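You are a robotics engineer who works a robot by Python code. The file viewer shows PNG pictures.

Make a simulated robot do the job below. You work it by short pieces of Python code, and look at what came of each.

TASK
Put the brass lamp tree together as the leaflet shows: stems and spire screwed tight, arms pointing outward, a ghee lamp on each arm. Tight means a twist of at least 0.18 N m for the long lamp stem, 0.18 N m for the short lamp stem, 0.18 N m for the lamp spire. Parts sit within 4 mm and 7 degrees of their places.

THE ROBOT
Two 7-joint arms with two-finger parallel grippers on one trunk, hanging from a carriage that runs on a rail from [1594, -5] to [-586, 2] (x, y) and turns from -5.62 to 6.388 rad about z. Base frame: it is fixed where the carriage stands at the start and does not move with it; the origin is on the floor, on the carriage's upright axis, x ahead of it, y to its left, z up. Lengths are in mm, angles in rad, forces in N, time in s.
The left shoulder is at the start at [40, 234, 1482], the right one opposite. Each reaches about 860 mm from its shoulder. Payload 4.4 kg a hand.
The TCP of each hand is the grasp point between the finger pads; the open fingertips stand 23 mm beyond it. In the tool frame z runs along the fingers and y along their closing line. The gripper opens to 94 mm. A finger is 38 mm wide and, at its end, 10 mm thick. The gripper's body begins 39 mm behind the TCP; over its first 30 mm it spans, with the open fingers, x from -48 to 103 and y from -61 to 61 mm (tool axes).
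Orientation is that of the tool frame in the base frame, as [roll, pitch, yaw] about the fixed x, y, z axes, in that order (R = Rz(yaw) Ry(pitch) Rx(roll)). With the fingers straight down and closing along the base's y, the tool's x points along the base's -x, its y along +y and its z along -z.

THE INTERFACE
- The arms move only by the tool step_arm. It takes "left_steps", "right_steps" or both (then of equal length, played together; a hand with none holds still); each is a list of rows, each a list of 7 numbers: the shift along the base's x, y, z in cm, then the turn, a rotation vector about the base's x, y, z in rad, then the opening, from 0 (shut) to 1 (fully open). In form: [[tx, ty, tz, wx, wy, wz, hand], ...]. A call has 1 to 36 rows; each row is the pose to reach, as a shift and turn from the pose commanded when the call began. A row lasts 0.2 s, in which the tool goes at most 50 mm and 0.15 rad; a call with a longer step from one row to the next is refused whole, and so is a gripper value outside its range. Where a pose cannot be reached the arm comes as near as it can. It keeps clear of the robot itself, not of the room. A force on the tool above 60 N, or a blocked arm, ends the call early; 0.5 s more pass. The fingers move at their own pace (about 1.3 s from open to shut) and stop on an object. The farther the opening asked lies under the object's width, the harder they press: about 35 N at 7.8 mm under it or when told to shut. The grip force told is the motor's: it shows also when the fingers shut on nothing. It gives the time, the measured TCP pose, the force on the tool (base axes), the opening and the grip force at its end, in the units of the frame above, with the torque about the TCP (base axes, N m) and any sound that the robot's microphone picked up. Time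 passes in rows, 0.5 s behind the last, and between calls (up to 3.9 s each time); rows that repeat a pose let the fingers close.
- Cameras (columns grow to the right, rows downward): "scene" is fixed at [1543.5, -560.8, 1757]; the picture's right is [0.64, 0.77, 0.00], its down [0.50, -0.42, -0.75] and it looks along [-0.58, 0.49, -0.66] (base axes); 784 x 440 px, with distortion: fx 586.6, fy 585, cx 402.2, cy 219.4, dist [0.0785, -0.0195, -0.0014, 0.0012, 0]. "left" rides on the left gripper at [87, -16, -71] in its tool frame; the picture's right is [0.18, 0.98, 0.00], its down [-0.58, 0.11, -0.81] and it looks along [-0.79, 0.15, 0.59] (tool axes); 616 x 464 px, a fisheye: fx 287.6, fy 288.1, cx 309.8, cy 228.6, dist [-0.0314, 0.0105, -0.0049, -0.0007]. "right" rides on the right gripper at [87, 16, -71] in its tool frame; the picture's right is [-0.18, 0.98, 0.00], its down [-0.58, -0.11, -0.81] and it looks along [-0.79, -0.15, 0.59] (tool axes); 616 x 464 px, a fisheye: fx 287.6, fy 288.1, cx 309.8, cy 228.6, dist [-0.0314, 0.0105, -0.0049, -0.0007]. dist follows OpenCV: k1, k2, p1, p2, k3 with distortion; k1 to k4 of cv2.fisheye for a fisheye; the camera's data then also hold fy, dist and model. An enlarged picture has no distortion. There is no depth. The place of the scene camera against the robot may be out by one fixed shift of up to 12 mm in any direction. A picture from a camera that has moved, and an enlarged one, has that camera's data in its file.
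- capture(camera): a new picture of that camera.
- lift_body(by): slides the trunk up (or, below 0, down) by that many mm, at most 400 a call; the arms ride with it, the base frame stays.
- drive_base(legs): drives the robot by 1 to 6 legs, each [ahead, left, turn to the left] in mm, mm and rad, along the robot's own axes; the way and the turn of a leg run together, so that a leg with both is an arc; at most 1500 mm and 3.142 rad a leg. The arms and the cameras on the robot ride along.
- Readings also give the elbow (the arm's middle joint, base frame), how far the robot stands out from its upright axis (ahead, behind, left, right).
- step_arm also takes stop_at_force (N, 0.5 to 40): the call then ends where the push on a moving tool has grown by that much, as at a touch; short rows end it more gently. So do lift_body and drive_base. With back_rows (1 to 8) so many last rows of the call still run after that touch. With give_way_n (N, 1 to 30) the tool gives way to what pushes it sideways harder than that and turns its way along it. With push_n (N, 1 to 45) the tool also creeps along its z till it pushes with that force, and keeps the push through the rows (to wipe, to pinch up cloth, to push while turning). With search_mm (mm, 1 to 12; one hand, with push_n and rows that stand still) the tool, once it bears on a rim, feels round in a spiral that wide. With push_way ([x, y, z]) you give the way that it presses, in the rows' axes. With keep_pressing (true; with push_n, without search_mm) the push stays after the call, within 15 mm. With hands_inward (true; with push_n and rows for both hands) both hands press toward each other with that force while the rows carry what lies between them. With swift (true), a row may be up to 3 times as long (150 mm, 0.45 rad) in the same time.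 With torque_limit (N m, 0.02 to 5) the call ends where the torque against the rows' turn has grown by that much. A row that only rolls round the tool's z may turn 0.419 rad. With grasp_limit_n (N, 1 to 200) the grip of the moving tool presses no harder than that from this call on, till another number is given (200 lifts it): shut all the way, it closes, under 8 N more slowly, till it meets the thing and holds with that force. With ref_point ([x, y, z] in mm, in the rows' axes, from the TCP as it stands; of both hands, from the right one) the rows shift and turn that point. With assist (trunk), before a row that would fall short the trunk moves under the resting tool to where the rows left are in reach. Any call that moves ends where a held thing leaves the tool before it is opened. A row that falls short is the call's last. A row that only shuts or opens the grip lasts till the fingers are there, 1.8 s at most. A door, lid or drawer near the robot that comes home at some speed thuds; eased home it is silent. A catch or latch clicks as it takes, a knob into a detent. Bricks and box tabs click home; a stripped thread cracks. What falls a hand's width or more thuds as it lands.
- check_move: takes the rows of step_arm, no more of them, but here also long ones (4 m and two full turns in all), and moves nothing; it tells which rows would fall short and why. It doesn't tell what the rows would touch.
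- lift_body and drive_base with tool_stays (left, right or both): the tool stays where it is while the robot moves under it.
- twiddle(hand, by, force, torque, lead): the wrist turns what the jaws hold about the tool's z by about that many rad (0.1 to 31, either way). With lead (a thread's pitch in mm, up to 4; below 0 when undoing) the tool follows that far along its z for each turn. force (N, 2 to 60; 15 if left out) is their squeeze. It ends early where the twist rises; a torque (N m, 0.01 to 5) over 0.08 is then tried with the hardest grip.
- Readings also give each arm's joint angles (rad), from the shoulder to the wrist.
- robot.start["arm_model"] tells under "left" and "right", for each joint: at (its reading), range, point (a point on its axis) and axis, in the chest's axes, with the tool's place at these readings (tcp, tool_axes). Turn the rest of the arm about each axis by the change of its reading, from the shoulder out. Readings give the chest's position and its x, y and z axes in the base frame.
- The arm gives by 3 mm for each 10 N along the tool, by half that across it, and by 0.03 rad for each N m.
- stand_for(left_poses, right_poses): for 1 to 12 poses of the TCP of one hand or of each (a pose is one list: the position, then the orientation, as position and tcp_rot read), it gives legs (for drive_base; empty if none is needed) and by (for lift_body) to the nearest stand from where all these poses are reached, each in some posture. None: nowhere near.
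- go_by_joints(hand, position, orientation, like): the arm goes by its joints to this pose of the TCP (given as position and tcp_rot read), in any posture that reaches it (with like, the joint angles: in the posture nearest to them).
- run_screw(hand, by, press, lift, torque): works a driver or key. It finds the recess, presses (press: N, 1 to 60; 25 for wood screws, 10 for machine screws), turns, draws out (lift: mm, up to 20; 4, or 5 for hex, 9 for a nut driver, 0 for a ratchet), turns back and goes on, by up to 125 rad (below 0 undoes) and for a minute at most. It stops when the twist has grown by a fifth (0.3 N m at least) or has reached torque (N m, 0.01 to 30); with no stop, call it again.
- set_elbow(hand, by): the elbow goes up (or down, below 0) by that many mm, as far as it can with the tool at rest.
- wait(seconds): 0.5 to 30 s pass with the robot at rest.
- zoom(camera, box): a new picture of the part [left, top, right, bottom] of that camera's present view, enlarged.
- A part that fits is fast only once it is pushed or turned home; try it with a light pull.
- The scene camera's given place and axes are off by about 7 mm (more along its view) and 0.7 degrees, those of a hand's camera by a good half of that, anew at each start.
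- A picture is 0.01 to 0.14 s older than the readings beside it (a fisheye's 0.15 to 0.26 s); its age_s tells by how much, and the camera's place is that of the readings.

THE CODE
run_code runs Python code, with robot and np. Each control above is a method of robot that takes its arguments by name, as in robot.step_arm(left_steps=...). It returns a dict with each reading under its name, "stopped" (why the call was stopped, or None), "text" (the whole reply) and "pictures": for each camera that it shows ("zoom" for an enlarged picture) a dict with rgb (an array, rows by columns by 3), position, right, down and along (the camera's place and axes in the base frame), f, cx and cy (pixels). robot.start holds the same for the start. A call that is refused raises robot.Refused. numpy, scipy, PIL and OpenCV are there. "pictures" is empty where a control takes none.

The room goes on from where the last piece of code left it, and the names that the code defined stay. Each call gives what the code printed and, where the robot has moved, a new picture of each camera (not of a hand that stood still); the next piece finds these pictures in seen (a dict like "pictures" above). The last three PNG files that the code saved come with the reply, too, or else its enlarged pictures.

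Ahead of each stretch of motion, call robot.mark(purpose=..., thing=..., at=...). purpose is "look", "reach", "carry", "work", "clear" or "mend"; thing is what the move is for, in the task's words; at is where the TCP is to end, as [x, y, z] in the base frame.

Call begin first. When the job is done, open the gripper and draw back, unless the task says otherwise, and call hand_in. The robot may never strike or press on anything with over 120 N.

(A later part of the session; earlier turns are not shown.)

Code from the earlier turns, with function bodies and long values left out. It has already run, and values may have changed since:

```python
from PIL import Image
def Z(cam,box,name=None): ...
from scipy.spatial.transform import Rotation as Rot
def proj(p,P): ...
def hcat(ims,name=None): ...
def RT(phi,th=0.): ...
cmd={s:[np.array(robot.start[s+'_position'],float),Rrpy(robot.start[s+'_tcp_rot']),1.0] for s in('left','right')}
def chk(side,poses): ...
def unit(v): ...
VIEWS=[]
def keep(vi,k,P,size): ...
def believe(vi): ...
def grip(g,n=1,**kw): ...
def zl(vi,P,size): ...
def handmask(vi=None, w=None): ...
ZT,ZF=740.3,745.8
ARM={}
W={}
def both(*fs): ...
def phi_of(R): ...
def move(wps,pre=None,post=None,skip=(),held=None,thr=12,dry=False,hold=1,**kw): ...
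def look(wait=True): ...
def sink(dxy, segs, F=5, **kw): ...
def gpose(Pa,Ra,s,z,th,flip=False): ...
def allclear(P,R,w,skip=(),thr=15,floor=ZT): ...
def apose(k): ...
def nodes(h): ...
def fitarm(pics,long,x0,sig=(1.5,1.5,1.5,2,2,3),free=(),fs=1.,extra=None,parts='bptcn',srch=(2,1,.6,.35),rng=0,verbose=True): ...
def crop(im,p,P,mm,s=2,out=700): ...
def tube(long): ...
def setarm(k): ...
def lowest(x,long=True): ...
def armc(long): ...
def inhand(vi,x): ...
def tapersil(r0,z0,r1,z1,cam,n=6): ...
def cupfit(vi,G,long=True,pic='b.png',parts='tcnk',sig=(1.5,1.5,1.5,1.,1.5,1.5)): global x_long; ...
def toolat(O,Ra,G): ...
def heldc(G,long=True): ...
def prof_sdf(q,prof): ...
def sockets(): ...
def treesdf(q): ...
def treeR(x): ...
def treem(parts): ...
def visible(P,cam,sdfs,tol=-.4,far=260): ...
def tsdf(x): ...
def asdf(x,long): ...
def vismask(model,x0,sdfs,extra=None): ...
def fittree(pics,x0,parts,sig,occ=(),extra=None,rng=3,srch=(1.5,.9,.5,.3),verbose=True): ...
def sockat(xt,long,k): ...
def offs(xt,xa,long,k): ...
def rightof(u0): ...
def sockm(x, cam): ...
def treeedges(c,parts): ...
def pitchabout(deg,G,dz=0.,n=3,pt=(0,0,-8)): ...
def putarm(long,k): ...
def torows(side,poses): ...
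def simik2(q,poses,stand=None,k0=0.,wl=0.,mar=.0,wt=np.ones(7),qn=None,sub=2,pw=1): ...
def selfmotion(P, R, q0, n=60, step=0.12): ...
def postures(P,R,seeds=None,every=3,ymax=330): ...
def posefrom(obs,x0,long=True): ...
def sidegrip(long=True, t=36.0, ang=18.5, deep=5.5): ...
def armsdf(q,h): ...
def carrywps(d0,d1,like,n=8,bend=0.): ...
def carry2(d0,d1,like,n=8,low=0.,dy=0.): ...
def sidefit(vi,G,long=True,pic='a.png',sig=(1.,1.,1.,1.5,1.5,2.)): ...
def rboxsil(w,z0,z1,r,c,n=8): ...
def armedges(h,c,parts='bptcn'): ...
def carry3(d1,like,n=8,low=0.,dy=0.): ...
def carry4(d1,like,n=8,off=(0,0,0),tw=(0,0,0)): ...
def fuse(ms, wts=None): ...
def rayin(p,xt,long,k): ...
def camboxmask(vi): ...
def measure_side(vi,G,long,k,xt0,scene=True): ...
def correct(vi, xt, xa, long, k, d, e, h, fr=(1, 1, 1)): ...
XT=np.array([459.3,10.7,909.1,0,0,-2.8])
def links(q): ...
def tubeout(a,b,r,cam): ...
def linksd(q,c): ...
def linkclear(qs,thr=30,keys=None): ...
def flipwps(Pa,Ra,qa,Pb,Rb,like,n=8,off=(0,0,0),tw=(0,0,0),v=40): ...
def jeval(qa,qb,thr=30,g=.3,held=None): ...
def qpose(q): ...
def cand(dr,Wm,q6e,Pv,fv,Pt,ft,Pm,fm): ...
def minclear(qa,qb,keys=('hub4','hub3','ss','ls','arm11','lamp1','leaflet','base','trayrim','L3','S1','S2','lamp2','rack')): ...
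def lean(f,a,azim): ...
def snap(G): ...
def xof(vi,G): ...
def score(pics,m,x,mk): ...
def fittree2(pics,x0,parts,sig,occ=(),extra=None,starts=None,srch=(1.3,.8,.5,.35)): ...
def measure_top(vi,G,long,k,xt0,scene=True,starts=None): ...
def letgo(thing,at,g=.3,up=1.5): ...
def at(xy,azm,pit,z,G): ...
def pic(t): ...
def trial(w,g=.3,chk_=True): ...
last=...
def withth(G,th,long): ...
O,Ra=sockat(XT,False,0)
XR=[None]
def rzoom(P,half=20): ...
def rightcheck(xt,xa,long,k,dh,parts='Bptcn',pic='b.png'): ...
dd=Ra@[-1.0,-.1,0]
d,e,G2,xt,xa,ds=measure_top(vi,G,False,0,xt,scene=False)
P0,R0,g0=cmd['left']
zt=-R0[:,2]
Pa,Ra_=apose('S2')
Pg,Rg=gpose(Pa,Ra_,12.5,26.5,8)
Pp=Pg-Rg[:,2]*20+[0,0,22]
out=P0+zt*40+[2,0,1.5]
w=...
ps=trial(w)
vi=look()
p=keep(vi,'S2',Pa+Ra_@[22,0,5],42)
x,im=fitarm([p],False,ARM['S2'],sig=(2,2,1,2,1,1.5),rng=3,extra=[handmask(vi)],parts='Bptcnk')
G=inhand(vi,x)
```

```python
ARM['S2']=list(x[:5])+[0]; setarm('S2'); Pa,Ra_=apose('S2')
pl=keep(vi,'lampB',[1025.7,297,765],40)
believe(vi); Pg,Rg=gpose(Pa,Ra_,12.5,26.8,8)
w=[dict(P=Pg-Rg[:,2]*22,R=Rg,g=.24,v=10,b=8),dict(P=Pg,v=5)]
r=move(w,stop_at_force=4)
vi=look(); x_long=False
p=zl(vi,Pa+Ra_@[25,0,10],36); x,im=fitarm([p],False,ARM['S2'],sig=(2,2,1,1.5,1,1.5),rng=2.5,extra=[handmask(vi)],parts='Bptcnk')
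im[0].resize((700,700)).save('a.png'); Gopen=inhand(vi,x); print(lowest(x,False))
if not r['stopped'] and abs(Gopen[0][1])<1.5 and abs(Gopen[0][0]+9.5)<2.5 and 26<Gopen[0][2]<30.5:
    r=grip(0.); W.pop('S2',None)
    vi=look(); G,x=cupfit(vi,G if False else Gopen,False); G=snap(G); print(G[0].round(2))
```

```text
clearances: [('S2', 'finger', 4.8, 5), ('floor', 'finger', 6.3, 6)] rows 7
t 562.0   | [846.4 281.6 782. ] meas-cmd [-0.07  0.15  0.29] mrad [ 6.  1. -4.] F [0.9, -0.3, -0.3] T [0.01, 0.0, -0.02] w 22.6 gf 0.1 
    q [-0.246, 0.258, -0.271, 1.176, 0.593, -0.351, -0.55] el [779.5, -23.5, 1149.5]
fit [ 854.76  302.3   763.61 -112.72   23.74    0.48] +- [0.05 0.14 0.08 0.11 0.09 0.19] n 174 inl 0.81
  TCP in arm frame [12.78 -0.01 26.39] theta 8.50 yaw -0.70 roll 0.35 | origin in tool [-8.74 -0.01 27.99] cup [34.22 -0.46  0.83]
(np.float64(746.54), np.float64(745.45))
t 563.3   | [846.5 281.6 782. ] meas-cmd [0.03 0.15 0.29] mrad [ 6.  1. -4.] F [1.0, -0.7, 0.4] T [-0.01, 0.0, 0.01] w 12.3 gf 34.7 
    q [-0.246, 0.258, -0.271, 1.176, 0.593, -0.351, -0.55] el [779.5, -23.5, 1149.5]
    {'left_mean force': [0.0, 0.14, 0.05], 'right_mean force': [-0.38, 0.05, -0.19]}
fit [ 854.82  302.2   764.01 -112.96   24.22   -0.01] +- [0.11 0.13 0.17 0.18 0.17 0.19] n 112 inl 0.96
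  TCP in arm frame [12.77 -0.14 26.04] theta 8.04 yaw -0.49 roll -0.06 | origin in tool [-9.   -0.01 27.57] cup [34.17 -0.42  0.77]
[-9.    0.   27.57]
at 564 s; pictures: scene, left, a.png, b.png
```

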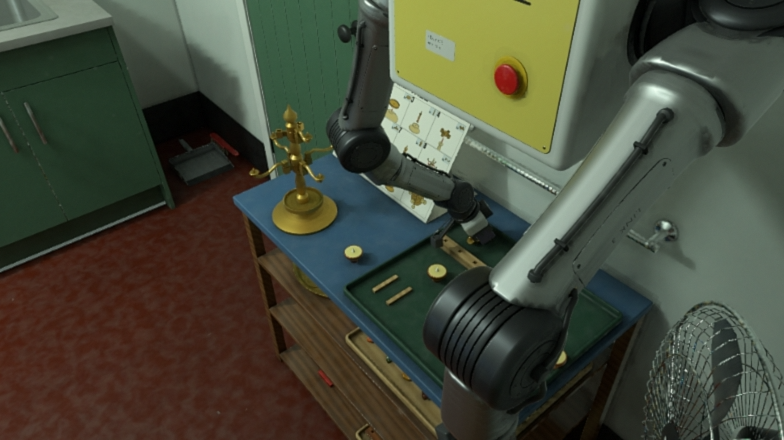

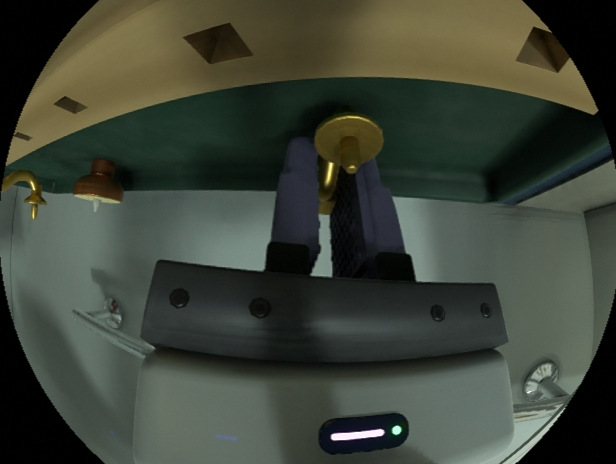

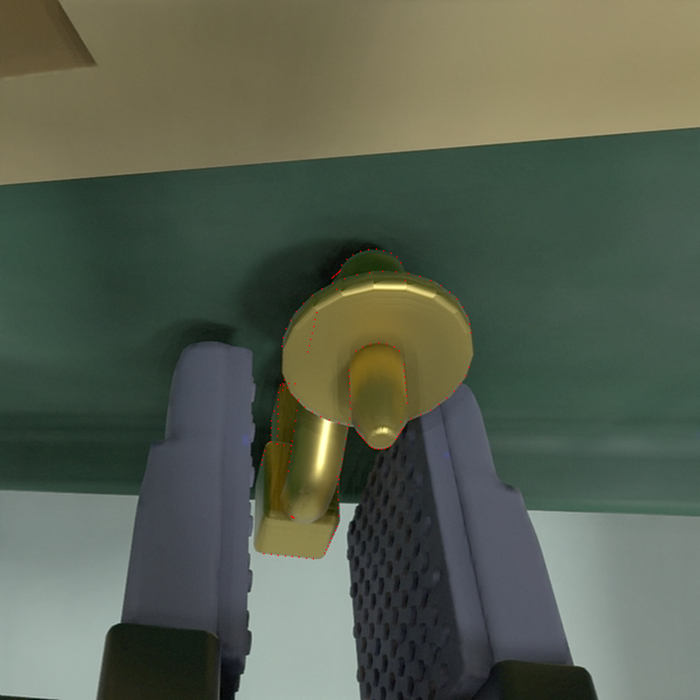

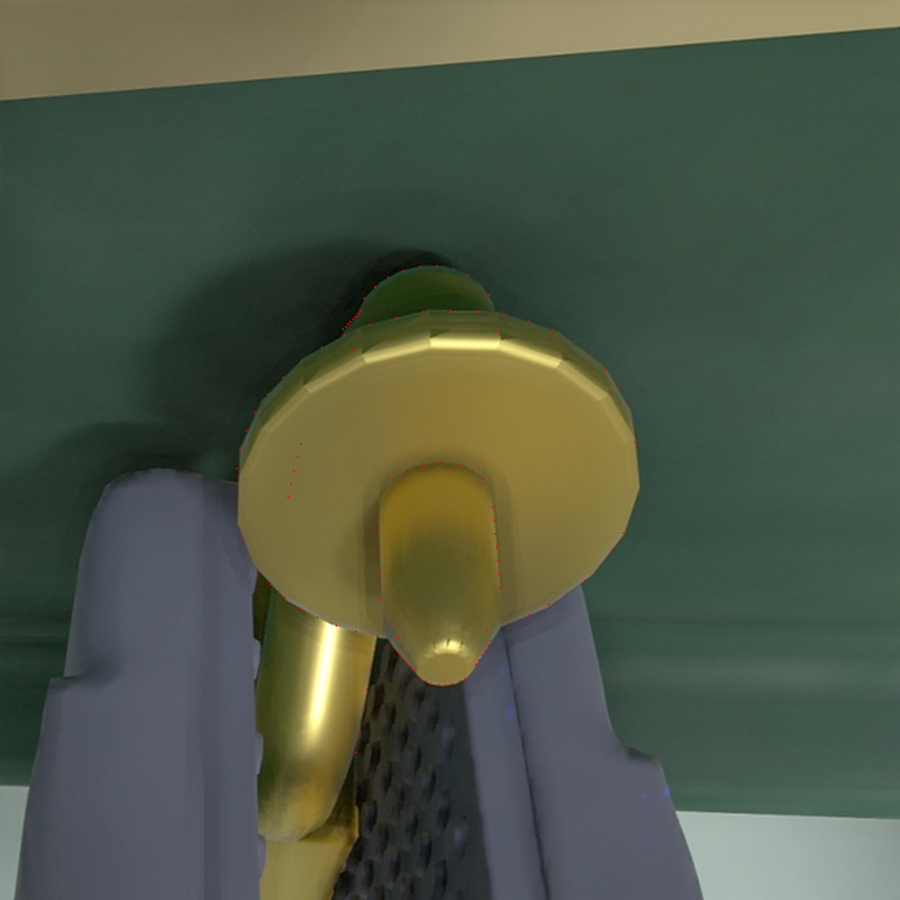

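```python
G=withth(G,8.3,False); O,Ra=sockat(XT,False,2); Pt,Rt=toolat(O+[0,0,23],Ra,G); print(Pt,phi_of(Rt))
P0,R0,_=cmd['left']; ro=Ra[:,0]
w=[dict(P=P0+[0,0,16],R=R0,v=6,b=8),dict(P=np.array([790,240,880.]),R=RT(-113,22),v=36,b=50),dict(P=np.array([620,80,1080.]),R=RT(-120,8),b=50),dict(P=np.array([500,-55,1100.]),R=Rt,b=35),dict(P=Pt+ro*22+[4,0,16],R=Rt,v=24,b=14),dict(P=Pt,R=Rt,v=10)]
ps=move(w,held=heldc(G,False),dry=True,thr=25); qs=simik2(last['left_joint angles'],ps); print(qs[::3].round(2)); linkclear(qs,40)
```

```text
[ 434.91  -25.67 1051.29] -123.85000000000001
  clearances: [('floor', 'held', 3.8, 0), ('hub3', 'held', 4.6, 24), ('spire', 'finger', 6.7, 24), ('spire', 'held', 9.2, 24), ('floor', 'finger', 11.1, 0), ('trayrim', 'held', 14.8, 0), ('arm00', 'held', 16.8, 16), ('trayrim', 'finger', 22.4, 0), ('ss', 'held', 22.8, 24), ('rack', 'cam', 23.6, 0), ('ss', 'finger', 23.9, 24)] rows 25
[[-0.26  0.25 -0.25  1.21  0.57 -0.38 -0.54]
 [-0.32  0.26 -0.19  1.35  0.5  -0.49 -0.49]
 [-0.5   0.36 -0.07  1.72  0.45 -0.83 -0.37]
 [-0.76  0.56  0.09  2.    0.59 -0.96 -0.35]
 [-1.12  0.72  0.37  2.17  0.79 -0.96 -0.39]
 [-1.15  0.42  0.78  2.1   1.05 -1.19 -0.97]
 [-1.15  0.36  0.99  1.85  1.21 -1.27 -1.39]
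 [-1.06  0.49  0.97  1.59  1.25 -1.26 -1.51]
 [-1.02  0.5   0.92  1.57  1.22 -1.24 -1.48]]
  links: [] elbow y max -32.0 q2 min 0.25
at 564 s; pictures: scene
```

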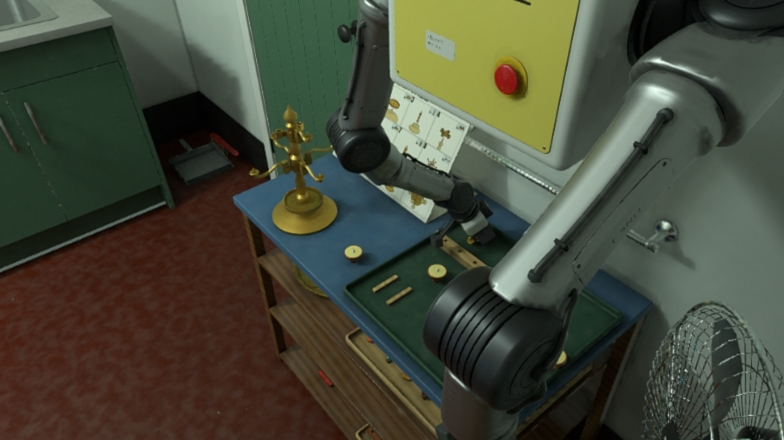

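```python
w=[dict(P=P0+[0,0,16],R=R0,v=6,b=8),dict(P=np.array([790,240,880.]),R=RT(-113,22),v=36,b=50),dict(P=np.array([630,70,1090.]),R=RT(-120,8),b=50),dict(P=np.array([505,-62,1108.]),R=Rt,v=36,b=35),dict(P=Pt+ro*24+[4,0,16],R=Rt,v=24,b=14),dict(P=Pt,R=Rt,v=10)]
robot.mark(purpose='carry',thing='short lamp arm',at=[435,-26,1028])
r=move(w,held=heldc(G,False),thr=25)
if not r['stopped']:
    vi=look(); d,e,G2,xt,xa,ds=measure_top(vi,G,False,2,XT,scene=False); dr=rightcheck(xt,xa,False,2,d)
```

```text
clearances: [('floor', 'held', 3.9, 0), ('hub3', 'held', 4.6, 25), ('spire', 'finger', 6.7, 25), ('spire', 'held', 9.2, 25), ('floor', 'finger', 11.2, 0), ('trayrim', 'held', 14.8, 0), ('trayrim', 'finger', 22.5, 0), ('ss', 'held', 22.8, 25), ('rack', 'cam', 23.7, 0), ('ss', 'finger', 23.9, 25)] rows 26
t 569.4   | [ 434.5  -25.  1050.5] meas-cmd [-0.41  0.67 -0.79] mrad [-1.  2. -2.] F [0.0, 0.3, -0.9] T [0.0, 0.04, 0.0] w 12.2 gf 35.2 
    q [-0.824, 0.394, 1.07, 1.562, 1.033, -1.442, -1.587] el [698.9, -202.5, 1275.4]
fit [ 442.42  -14.73 1025.32 -123.76    0.34    0.  ] +- [0.12 0.12 0.18 0.19 0.16 0.15] n 114 inl 0.94
  TCP in arm frame [12.78 -0.2  26.  ] theta 7.96 yaw -0.22 roll -0.02 | origin in tool [-9.05 -0.14 27.52] cup [34.16 -0.33  0.78]
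fit [460.38  10.87 909.17  -0.23   0.04  -2.21] +- [0.05 0.08 0.12 0.02 0.02 0.05] n 465 inl 0.76
   scores [0.59, 0.59, 0.59, 0.59, 0.59, 0.58, 0.57, 0.54, 0.49, 0.34, 0.22]
  peg tip - socket (radial, sideways, height) [ 0.52 -0.95  5.73] yaw/pitch/roll [-0.72  0.55 -0.08]
fit [454.75   7.82 911.73  -0.28  -0.21  -2.54] +- [0.82 0.25 0.09 0.06 0.11 0.15] n 345 inl 0.8
fit [ 434.04  -16.99 1027.24 -123.95    0.14    0.03] +- [0.93 0.25 0.2  0.28 0.17 0.29] n 134 inl 0.63
  peg tip - socket (radial, sideways, height) [ 1.29 -2.95  5.15] yaw/pitch/roll [-0.35  0.26 -0.3 ]
  right - hand: across -0.07 (dir [-0.95 -0.33]), up -0.90
at 570 s; pictures: scene, left, a.png, b.png
```

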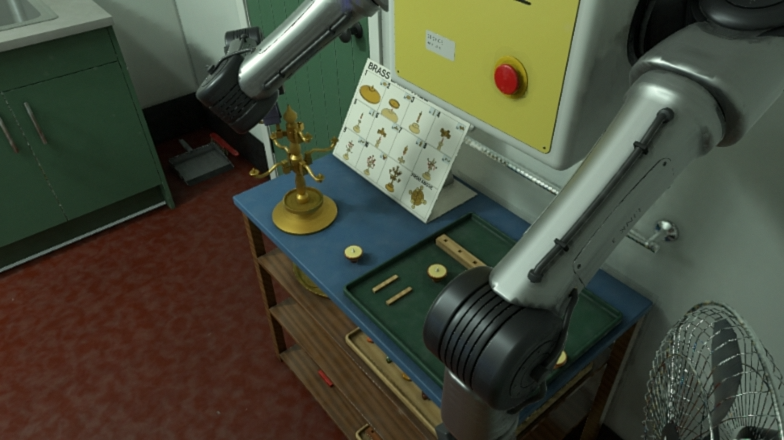

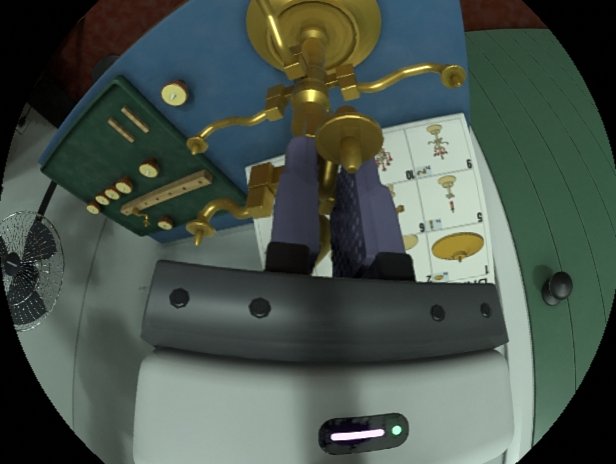

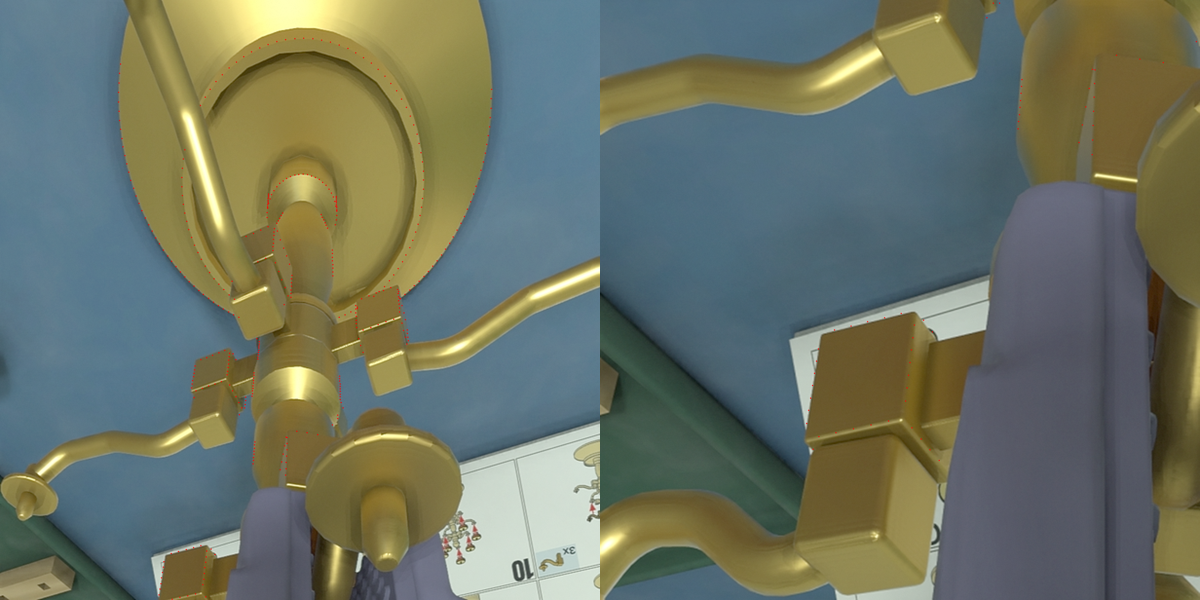

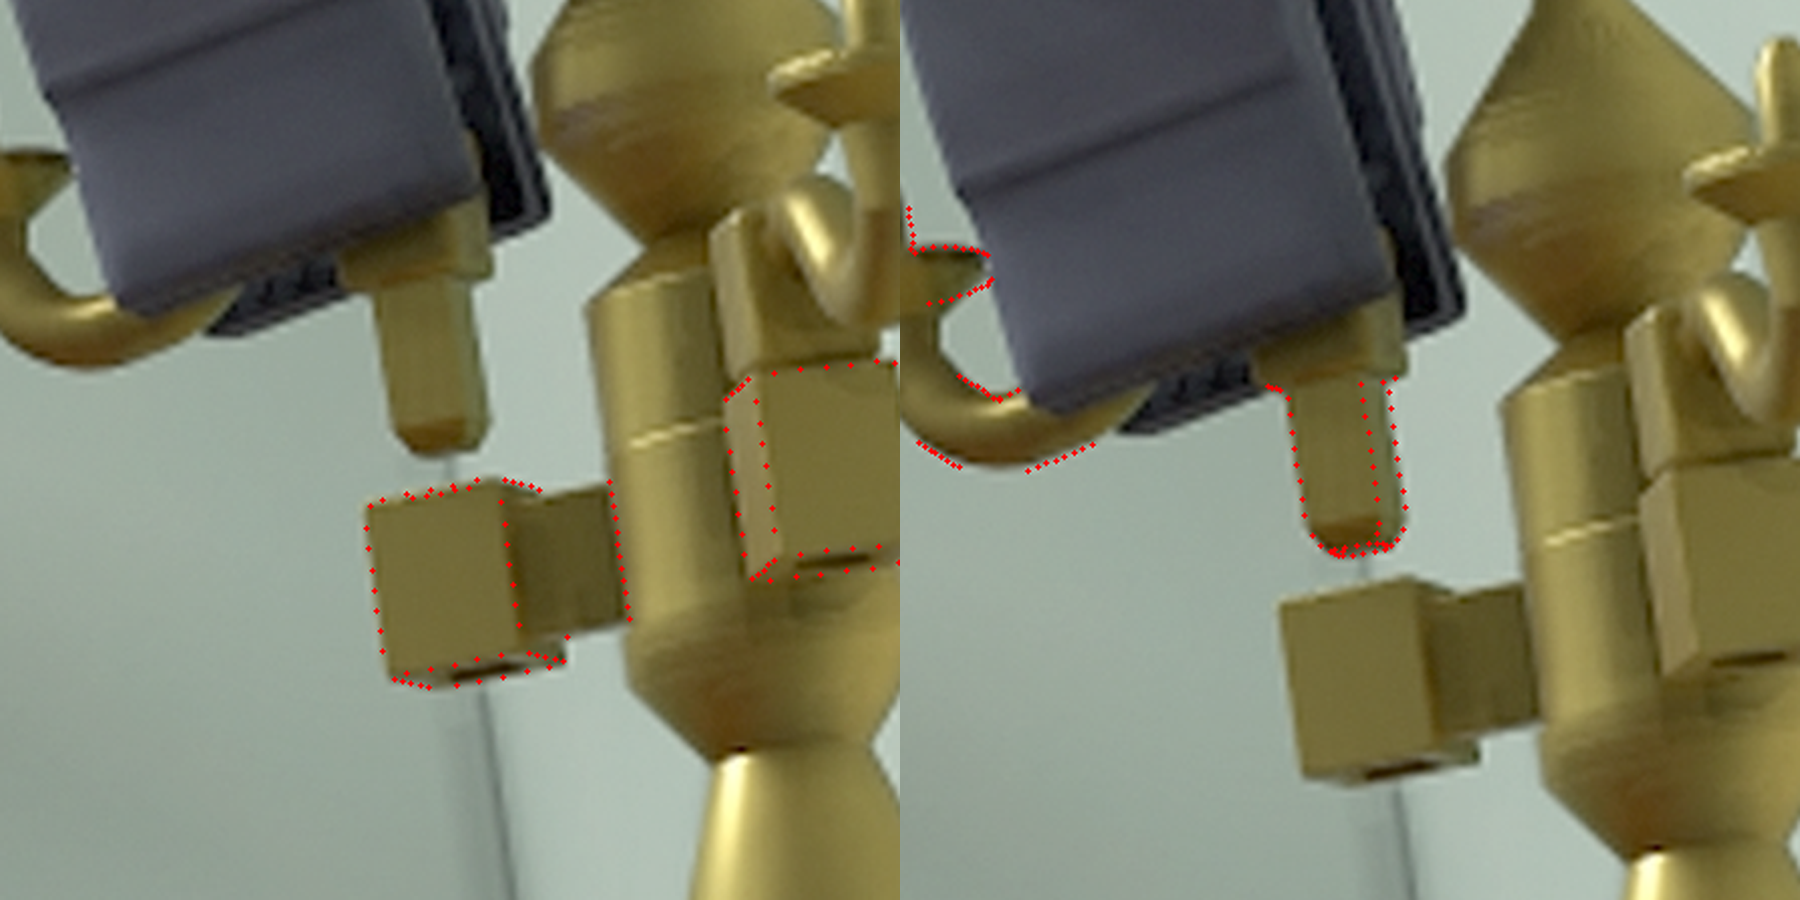

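```python
robot.mark(purpose='work',thing='short lamp arm',at=[435,-25,1028])
dd=Ra@[-.5,.8,0]
r=sink([dd[0],dd[1],-1.5],[(2,2.),(4,1.),(18,1.5)],F=7)
vi=look(); d,e,G2,xt,xa,ds=measure_top(vi,G,False,2,xt,scene=False); dr=rightcheck(xt,xa,False,2,d,parts='Btcn')
```

```text
t 573.9 STOP: stopped in row 17 (left hand): the force on the tool changed by as much as was asked; the commanded pose now lies on the row's line, as far along as the tool got | [ 435.1  -24.8 1029.7] meas-cmd [-0.6   0.9  -0.02] mrad [-0. -3. -3.] F [2.4, 2.0, 0.7] T [0.07, -0.08, 0.01] w 12.2 gf 35.5 
    q [-0.787, 0.387, 1.052, 1.508, 1.007, -1.415, -1.621] el [703.7, -197.1, 1262.5]
    went -20.9
fit [ 442.95  -14.12 1003.64 -123.87    0.51    0.12] +- [0.11 0.11 0.19 0.17 0.16 0.16] n 113 inl 0.94
  TCP in arm frame [12.77 -0.22 26.  ] theta 7.96 yaw -0.10 roll -0.02 | origin in tool [-9.05 -0.19 27.52] cup [34.17 -0.28  0.78]
fit [460.31  11.88 908.91  -0.29   0.    -2.48] +- [0.08 0.11 0.12 0.04 0.03 0.11] n 403 inl 0.76
   scores [0.58, 0.58, 0.58, 0.58, 0.58, 0.58, 0.58, 0.45, 0.44, 0.42, 0.34]
  peg tip - socket (radial, sideways, height) [  0.43  -0.04 -15.71] yaw/pitch/roll [-0.45  0.76 -0.01]
fit [454.98   7.75 911.68  -0.29  -0.19  -2.55] +- [0.87 0.26 0.1  0.06 0.11 0.15] n 313 inl 0.79
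fit [ 435.    -17.41 1006.19 -123.98    0.58    0.14] +- [0.96 0.27 0.25 0.3  0.26 0.29] n 85 inl 0.61
  peg tip - socket (radial, sideways, height) [  1.02  -2.24 -15.85] yaw/pitch/roll [-0.38  0.72 -0.19]
  right - hand: across 0.16 (dir [-0.95 -0.33]), up -0.49
at 575 s; pictures: scene, left, a.png, b.png
```

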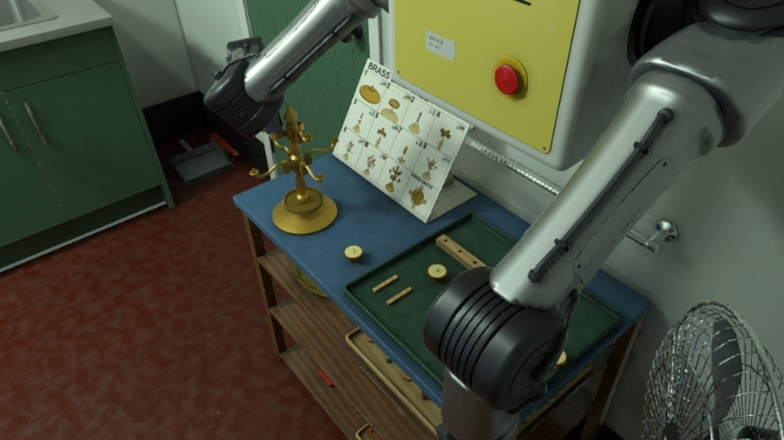

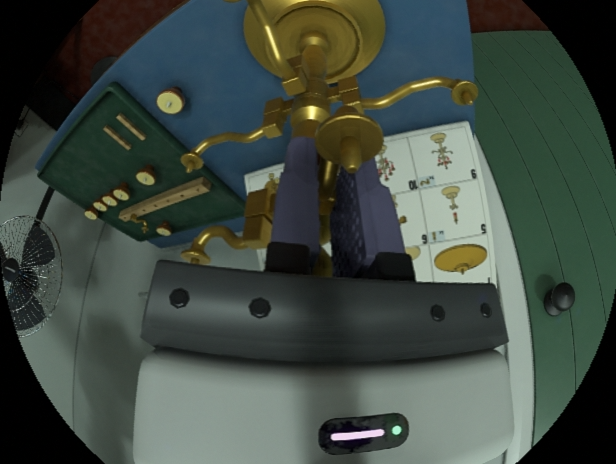

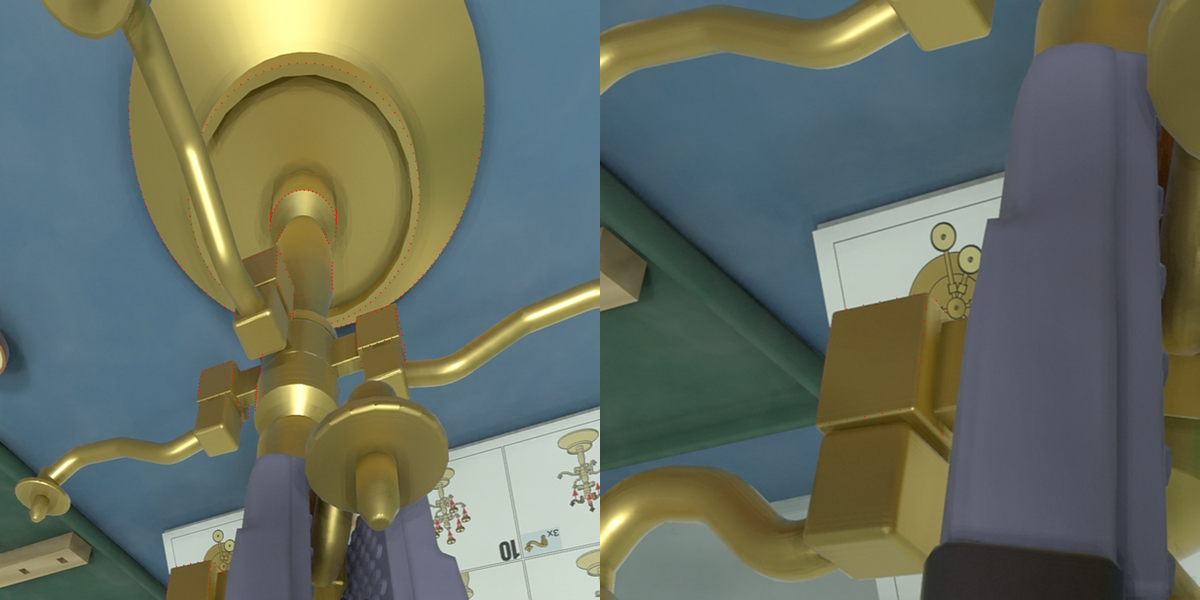

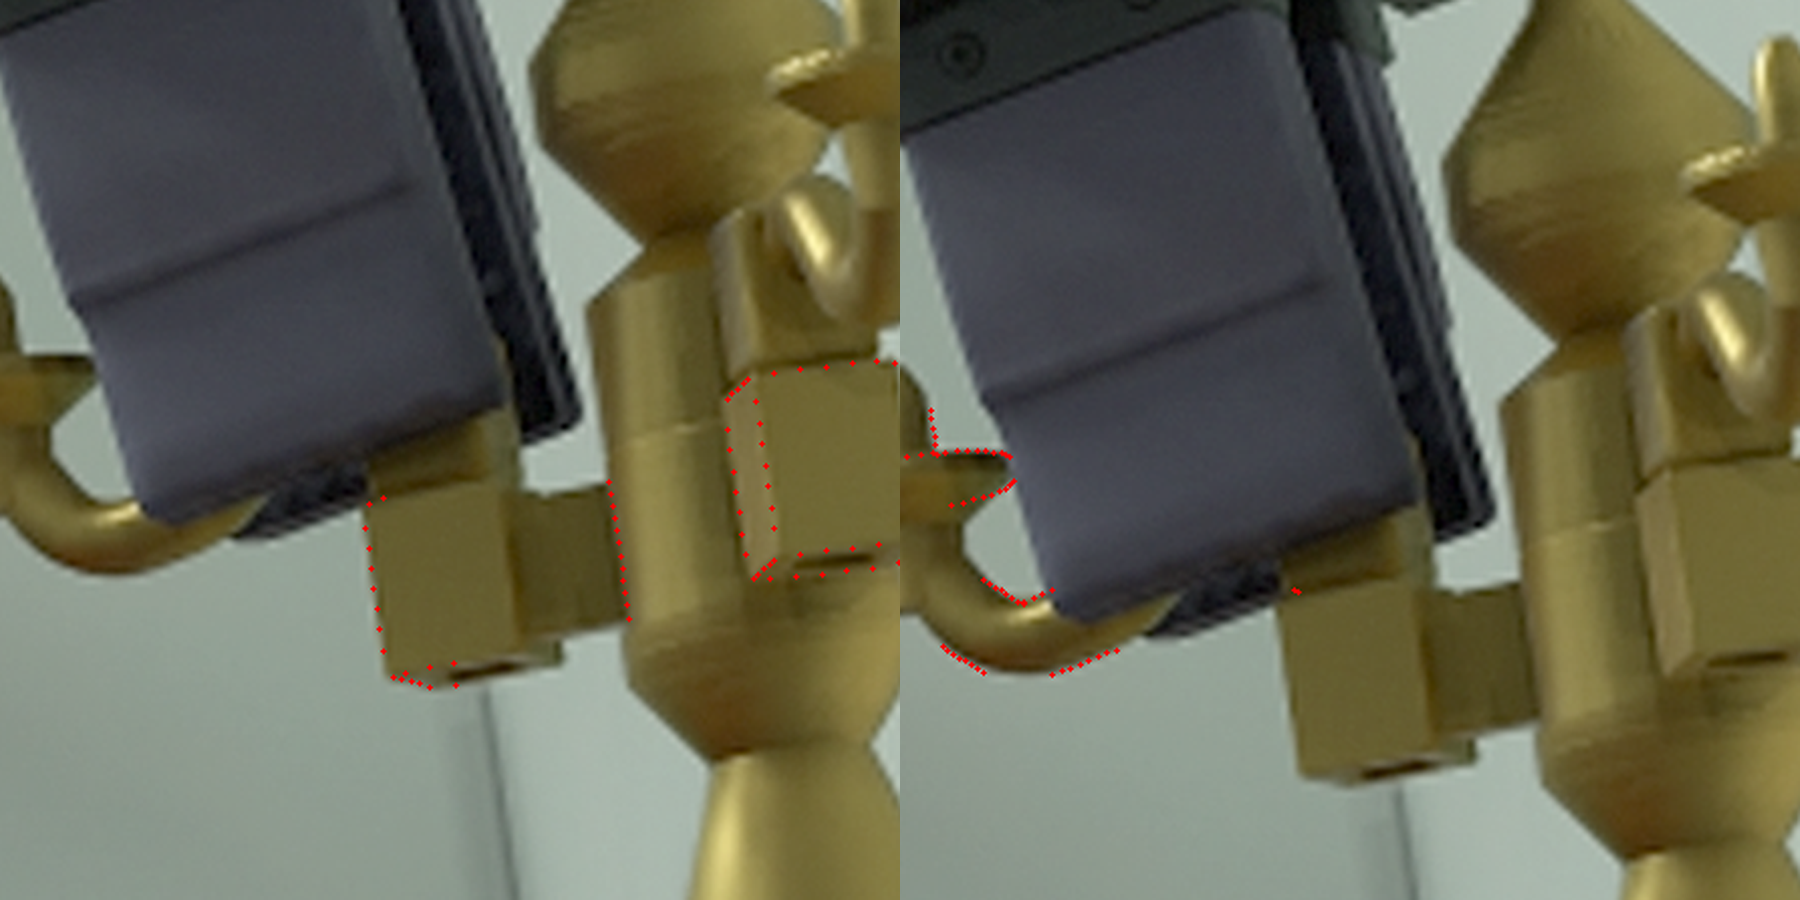

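```python
putarm(False,2)
P0,R0,g0=cmd['left']; q0=last['left_joint angles']; zt=-R0[:,2]
Pa,Ra_=apose('S3'); Pg,Rg=gpose(Pa,Ra_,12.5,27.5,7,True); Pp=Pg-Rg[:,2]*20+[0,0,22]; print(Pg,Pp,phi_of(Rg),allclear(Pg,Rg,23,floor=ZF,thr=20))
O,Ra=sockat(XT,False,1)
for dz in(23,10,0): print(allclear(*gpose(O+[0,0,dz],Ra,12.5,27.5,7,True),12,thr=25))
out=P0+zt*44+[0,0,1.5]
w=[dict(P=out,R=R0,v=16,b=12),dict(P=np.array([510,-50,1098.]),R=RT(-122,6),v=30,b=35),dict(P=np.array([640,70,1060.]),R=RT(-115,4),b=50),dict(P=np.array([800,170,900.]),R=RT(-105,0),b=60),dict(P=np.array([980,210,865.]),R=RT(-95,-5),b=50),dict(P=Pp,R=Rg,v=25)]
ps=trial(w); print(simik2(q0,ps)[-1].round(2))
```

```text
[1047.72  214.32  793.06] [1047.74  217.27  834.84] -90.50000000000001 ('tip 21.7 cam 117.7 wall 292', [('rack', 'finger', 3.6), ('S3', 'finger', 5.0)])
('tip 287.2 cam 380.5 wall 442', [('spire', 'finger', 7.7)])
('tip 274.2 cam 367.5 wall 442', [('spire', 'finger', 8.8), ('hub3', 'finger', 13.8), ('ss', 'finger', 19.8), ('spire', 'body', 23.9)])
('tip 264.2 cam 357.5 wall 442', [('hub3', 'finger', 3.8), ('spire', 'finger', 9.4), ('ss', 'finger', 19.5), ('spire', 'body', 20.3)])
  clearances: [('arm02', 'finger', 6.9, 0), ('spire', 'finger', 12.4, 0)] rows 25
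  q3 [1.07 1.12 1.13 1.07 0.92 0.74 0.58 0.47 0.38 0.3  0.14 0.06 0.01] 
  q2 [ 0.39  0.39  0.28  0.17  0.1   0.02 -0.08 -0.17 -0.28 -0.4  -0.4  -0.4  -0.4 ] 
  ely [-200. -211. -237. -246. -226. -197. -167. -132.  -99.  -77.  -65.  -47.  -32.] q7 end 0.06
every row is in reach
[-0.29 -0.4   0.01  1.36 -0.43 -1.24  0.06]
at 575 s; pictures: scene
```

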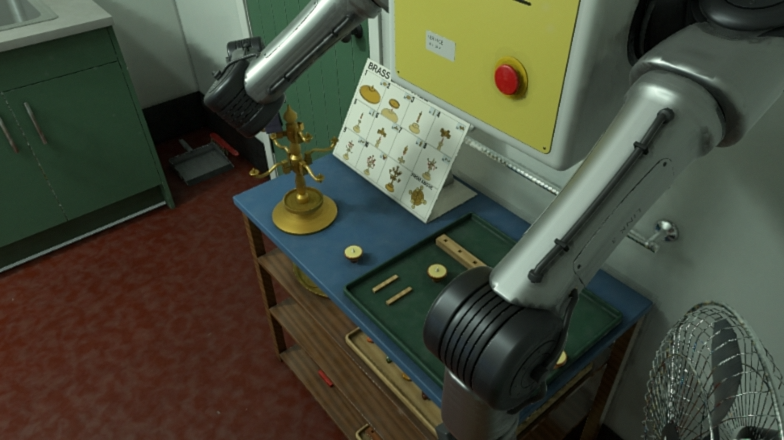

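```python
r=letgo('short lamp arm',out)
robot.mark(purpose='reach',thing='short lamp arm',at=[float(v) for v in np.round(Pg)])
r=move(w,thr=14)
vi=look(); x_long=False
p=keep(vi,'S3',Pa+Ra_@[22,0,10],42); x,im=fitarm([p],False,ARM['S3'],sig=(2,2,1,2,1,1.5),rng=3,extra=[handmask(vi)],parts='Btcnk')
im[0].resize((900,900)).save('b.png'); G=inhand(vi,x)
Image.fromarray(rzoom(XT[:3]+[0,0,70],26)['rgb']).rotate(180).resize((900,900),Image.BICUBIC).save('a.png')
```

```text
clearances: [('arm02', 'finger', 6.9, 0), ('spire', 'finger', 12.4, 0)] rows 25
t 581.2   | [1046.5  216.9  834.6] meas-cmd [-1.24 -0.37 -0.24] mrad [ 4.  4. -4.] F [-0.1, 0.5, 0.3] T [-0.01, -0.05, 0.0] w 28.2 gf 0.1 
    q [-0.258, -0.178, -0.302, 1.363, -0.216, -1.312, 0.318] el [940.3, -29.1, 1147.1]
fit [1048.1   203.06  767.56   90.15    2.52    0.04] +- [0.06 0.22 0.35 0.08 0.29 0.15] n 181 inl 0.87
  TCP in arm frame [10.94  1.34 67.98] theta -174.34 yaw 0.91 roll 0.13 | origin in tool [ 4.16 -1.67 68.72] cup [-40.08  -0.88  43.74]
at 582 s; pictures: scene, left, b.png, a.png
```

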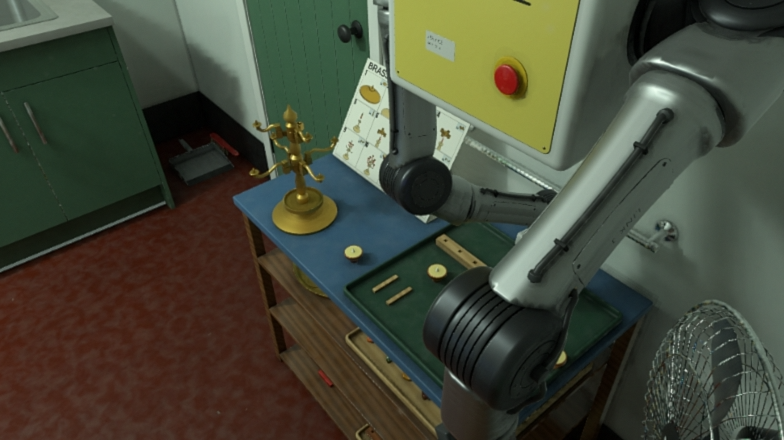

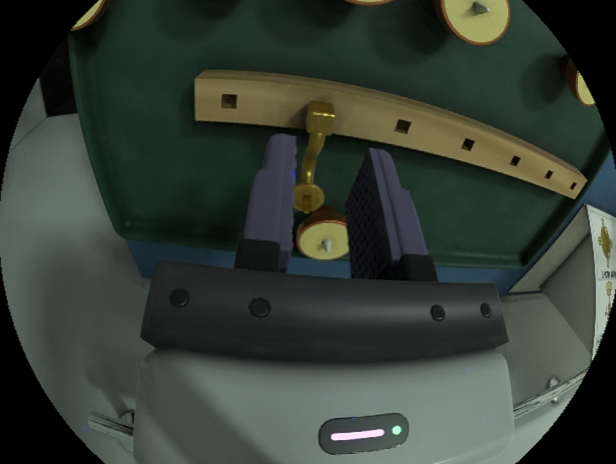

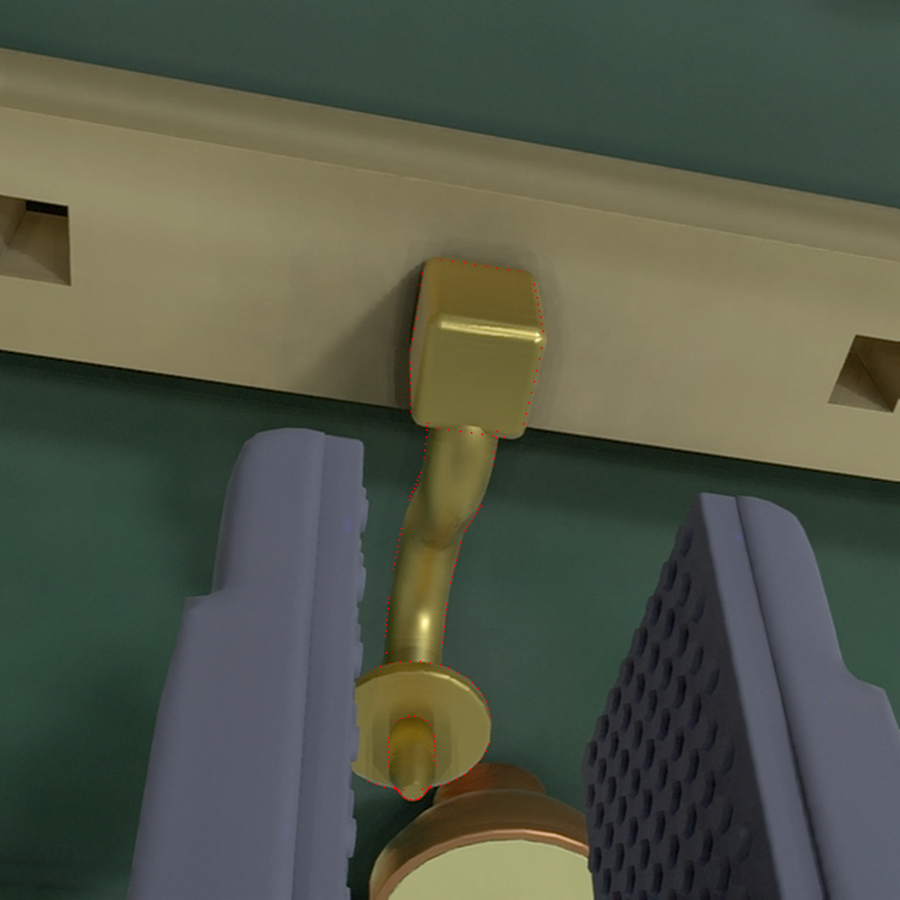

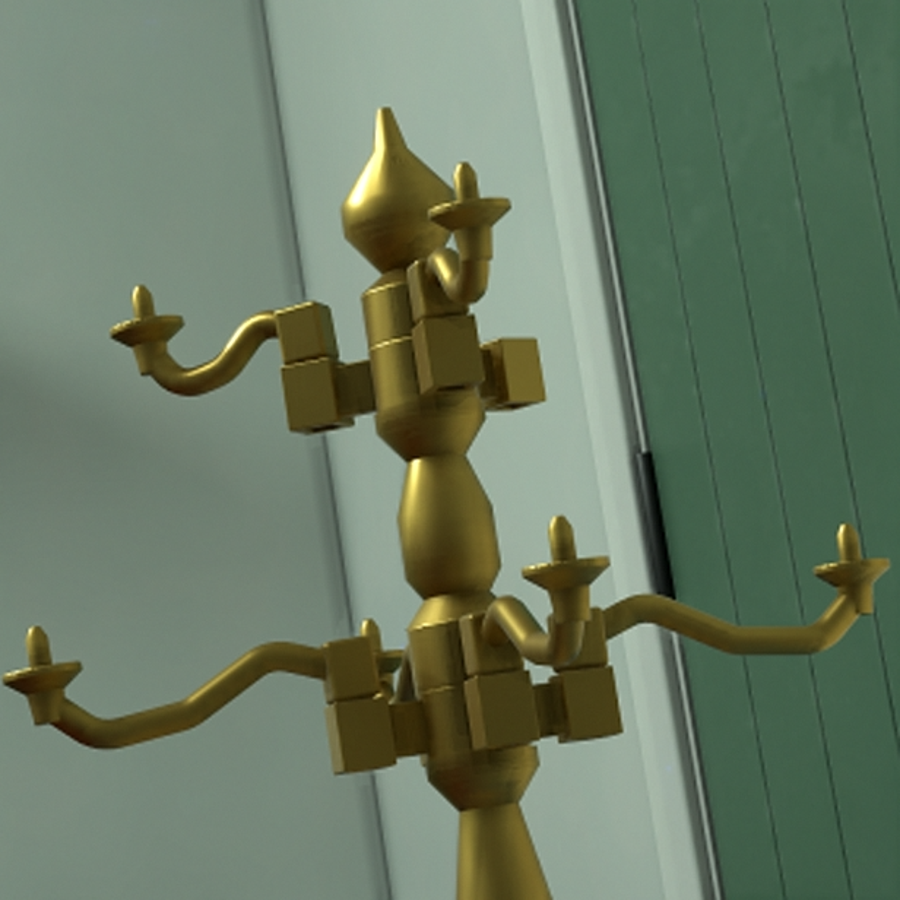

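```python
ARM['S3']=[x[0],x[1]+.3,x[2]-.7,x[3],2.0,0]; setarm('S3'); Pa,Ra_=apose('S3')
keep(vi,'lampB',[1025.7,297,765],36); keep(vi,'lamp3',[983,116.7,768],34)
believe(vi); Pg,Rg=gpose(Pa,Ra_,12.5,27.3,7,True)
w=[dict(P=Pg-Rg[:,2]*22,R=Rg,g=.28,v=10,b=8),dict(P=Pg,v=5)]
r=move(w,stop_at_force=4)
vi=look(); x_long=False
p=zl(vi,Pa+Ra_@[18,0,12],30); x,im=fitarm([p],False,ARM['S3'],sig=(2,2,1.5,1.5,1,1.5),rng=2.5,extra=[handmask(vi)],parts='Btcnk')
im[0].resize((900,900)).save('a.png'); Gopen=inhand(vi,x)
```

```text
clearances: [('rack', 'finger', 4.6, 6), ('S3', 'finger', 6.7, 6)] rows 7
t 583.8   | [1046.7  217.8  793.2] meas-cmd [-1.36  1.   -0.51] mrad [-2. -4.  5.] F [0.0, 0.0, 0.7] T [-0.02, -0.02, 0.01] w 26.4 gf 0.1 
    q [-0.18, -0.187, -0.274, 1.145, -0.197, -1.182, 0.346] el [943.4, -3.5, 1144.3]
fit [1047.77  201.88  768.67   90.03    2.83    0.12] +- [0.05 0.12 0.19 0.06 0.18 0.14] n 160 inl 0.75
  TCP in arm frame [14.24  0.46 25.37] theta -173.78 yaw -0.39 roll -0.33 | origin in tool [11.41 -0.21 26.77] cup [-32.6   -0.65   1.35]
at 584 s; pictures: scene, left, a.png
```

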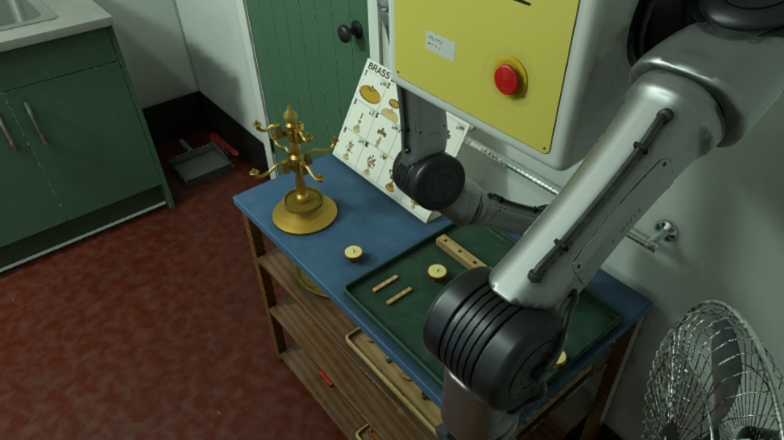

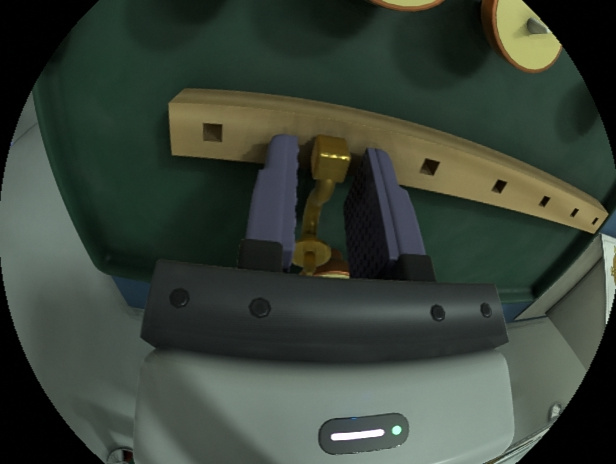

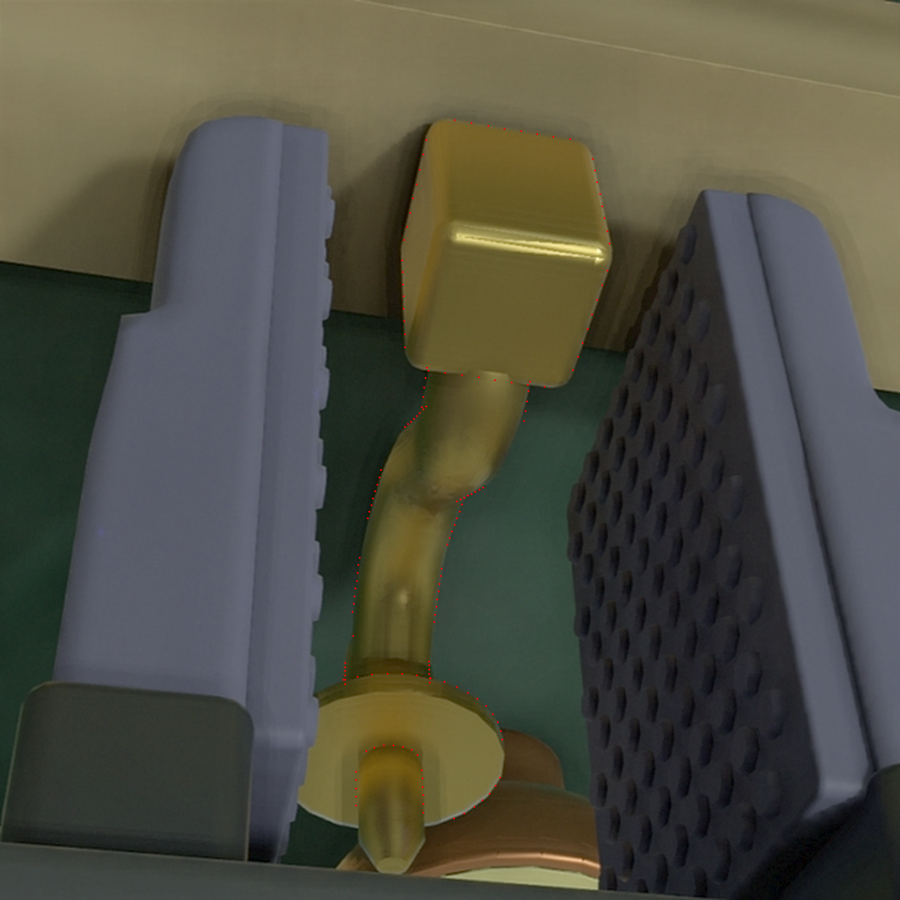

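```python
def flipG(G,th=None):
    Rr=G[1].T; t=np.degrees(np.arctan2(Rr[2,0],-Rr[0,0])) if th is None else th; R_=RT(180,-t).T; c=G[0]+G[1]@[0,0,8]; O_=c-R_@[0,0,8]; O_[1]=0; print('  theta %.2f'%t,O_.round(2)); return O_,R_
def blockfit(vi,G,parts='Bpt',pic='b.png',sig=(1,1,1,1.,.6,1.)):
    global x_long; x_long=False
    V=VIEWS[vi]; O=V['P']+V['R']@G[0]; Ra=V['R']@G[1]; e=Rot.from_matrix(Ra).as_euler('ZYX',degrees=True)
    p=zl(vi,O+Ra@[0,0,0],22); x,im=fitarm([p],False,[*O,*e],sig=sig,rng=1.5,extra=[handmask(vi)],parts=parts,srch=(1,.6,.35,.25))
    if pic: im[0].resize((900,900)).save(pic)
    return inhand(vi,x),x
r=grip(0.); W.pop('S3',None)
vi=look(); G,x=blockfit(vi,Gopen,'Bt'); G=flipG(G)
O,Ra=sockat(XT,False,1); Pt,Rt=toolat(O+[0,0,23],Ra,G); print(Pt,phi_of(Rt))
P0,R0,_=cmd['left']; ro=Ra[:,0]; up=Ra_[:,2]
w=[dict(P=P0+up*27,R=R0,v=7,b=7),dict(P=np.array([1010,210,865.]),R=RT(-88,-5),v=30,b=30),dict(P=np.array([790,170,900.]),R=RT(-80,0),b=60),dict(P=np.array([610,120,1050.]),R=RT(-70,-4),b=50),dict(P=np.array([490,100,1085.]),R=Rt,v=36,b=30),dict(P=Pt+ro*24+[6,0,14],R=Rt,v=24,b=14),dict(P=Pt,R=Rt,v=10)]
ps=move(w,held=heldc(G,False),dry=True,thr=25); qs=simik2(last['left_joint angles'],ps); print(qs[::3].round(2)); linkclear(qs,40)
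```

```text
t 585.0   | [1046.5  217.6  793.3] meas-cmd [-1.56  0.8  -0.41] mrad [-2. -4.  5.] F [-0.6, -0.2, 0.4] T [0.03, 0.01, 0.0] w 12.2 gf 34.8 
    q [-0.18, -0.187, -0.274, 1.145, -0.197, -1.182, 0.344] el [944.3, 1.2, 1144.3]
    {'left_mean force': [-0.36, 0.01, -0.09], 'right_mean force': [0.0, 0.04, 0.06]}
fit [1047.77  202.03  768.57   89.72    2.78    0.02] +- [0.17 0.18 0.33 0.34 0.43 0.57] n 34 inl 0.85
  TCP in arm frame [14.05  0.59 25.45] theta -173.72 yaw -0.70 roll -0.25 | origin in tool [11.19 -0.31 26.84] cup [-32.79  -0.96   1.38]
  theta 6.28 [11.19  0.   26.84]
[ 439.44   51.14 1050.55] -63.85000000000001
  clearances: [('rack', 'held', 0.5, 0), ('hub3', 'held', 4.5, 26), ('spire', 'finger', 9.1, 26), ('spire', 'held', 9.6, 26), ('rack', 'finger', 10.1, 0), ('floor', 'held', 11.2, 0), ('ss', 'held', 23.4, 26), ('hub3', 'finger', 24.8, 26), ('ss', 'finger', 24.9, 26)] rows 27
[[-0.19 -0.19 -0.28  1.18 -0.2  -1.21  0.34]
 [-0.23 -0.18 -0.29  1.29 -0.21 -1.28  0.33]
 [-0.37 -0.1  -0.25  1.61 -0.17 -1.35  0.29]
 [-0.49  0.07 -0.08  1.79  0.03 -1.34  0.21]
 [-0.6   0.22  0.13  1.92  0.26 -1.36  0.15]
 [-0.71  0.36  0.39  2.07  0.52 -1.51  0.14]
 [-0.77  0.48  0.66  2.02  0.77 -1.61  0.08]
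 [-0.78  0.58  0.8   1.8   0.89 -1.61 -0.04]
 [-0.78  0.6   0.83  1.63  0.91 -1.53 -0.17]]
  links: [] elbow y max -6.0 q2 min -0.19
at 586 s; pictures: scene, left, b.png
```

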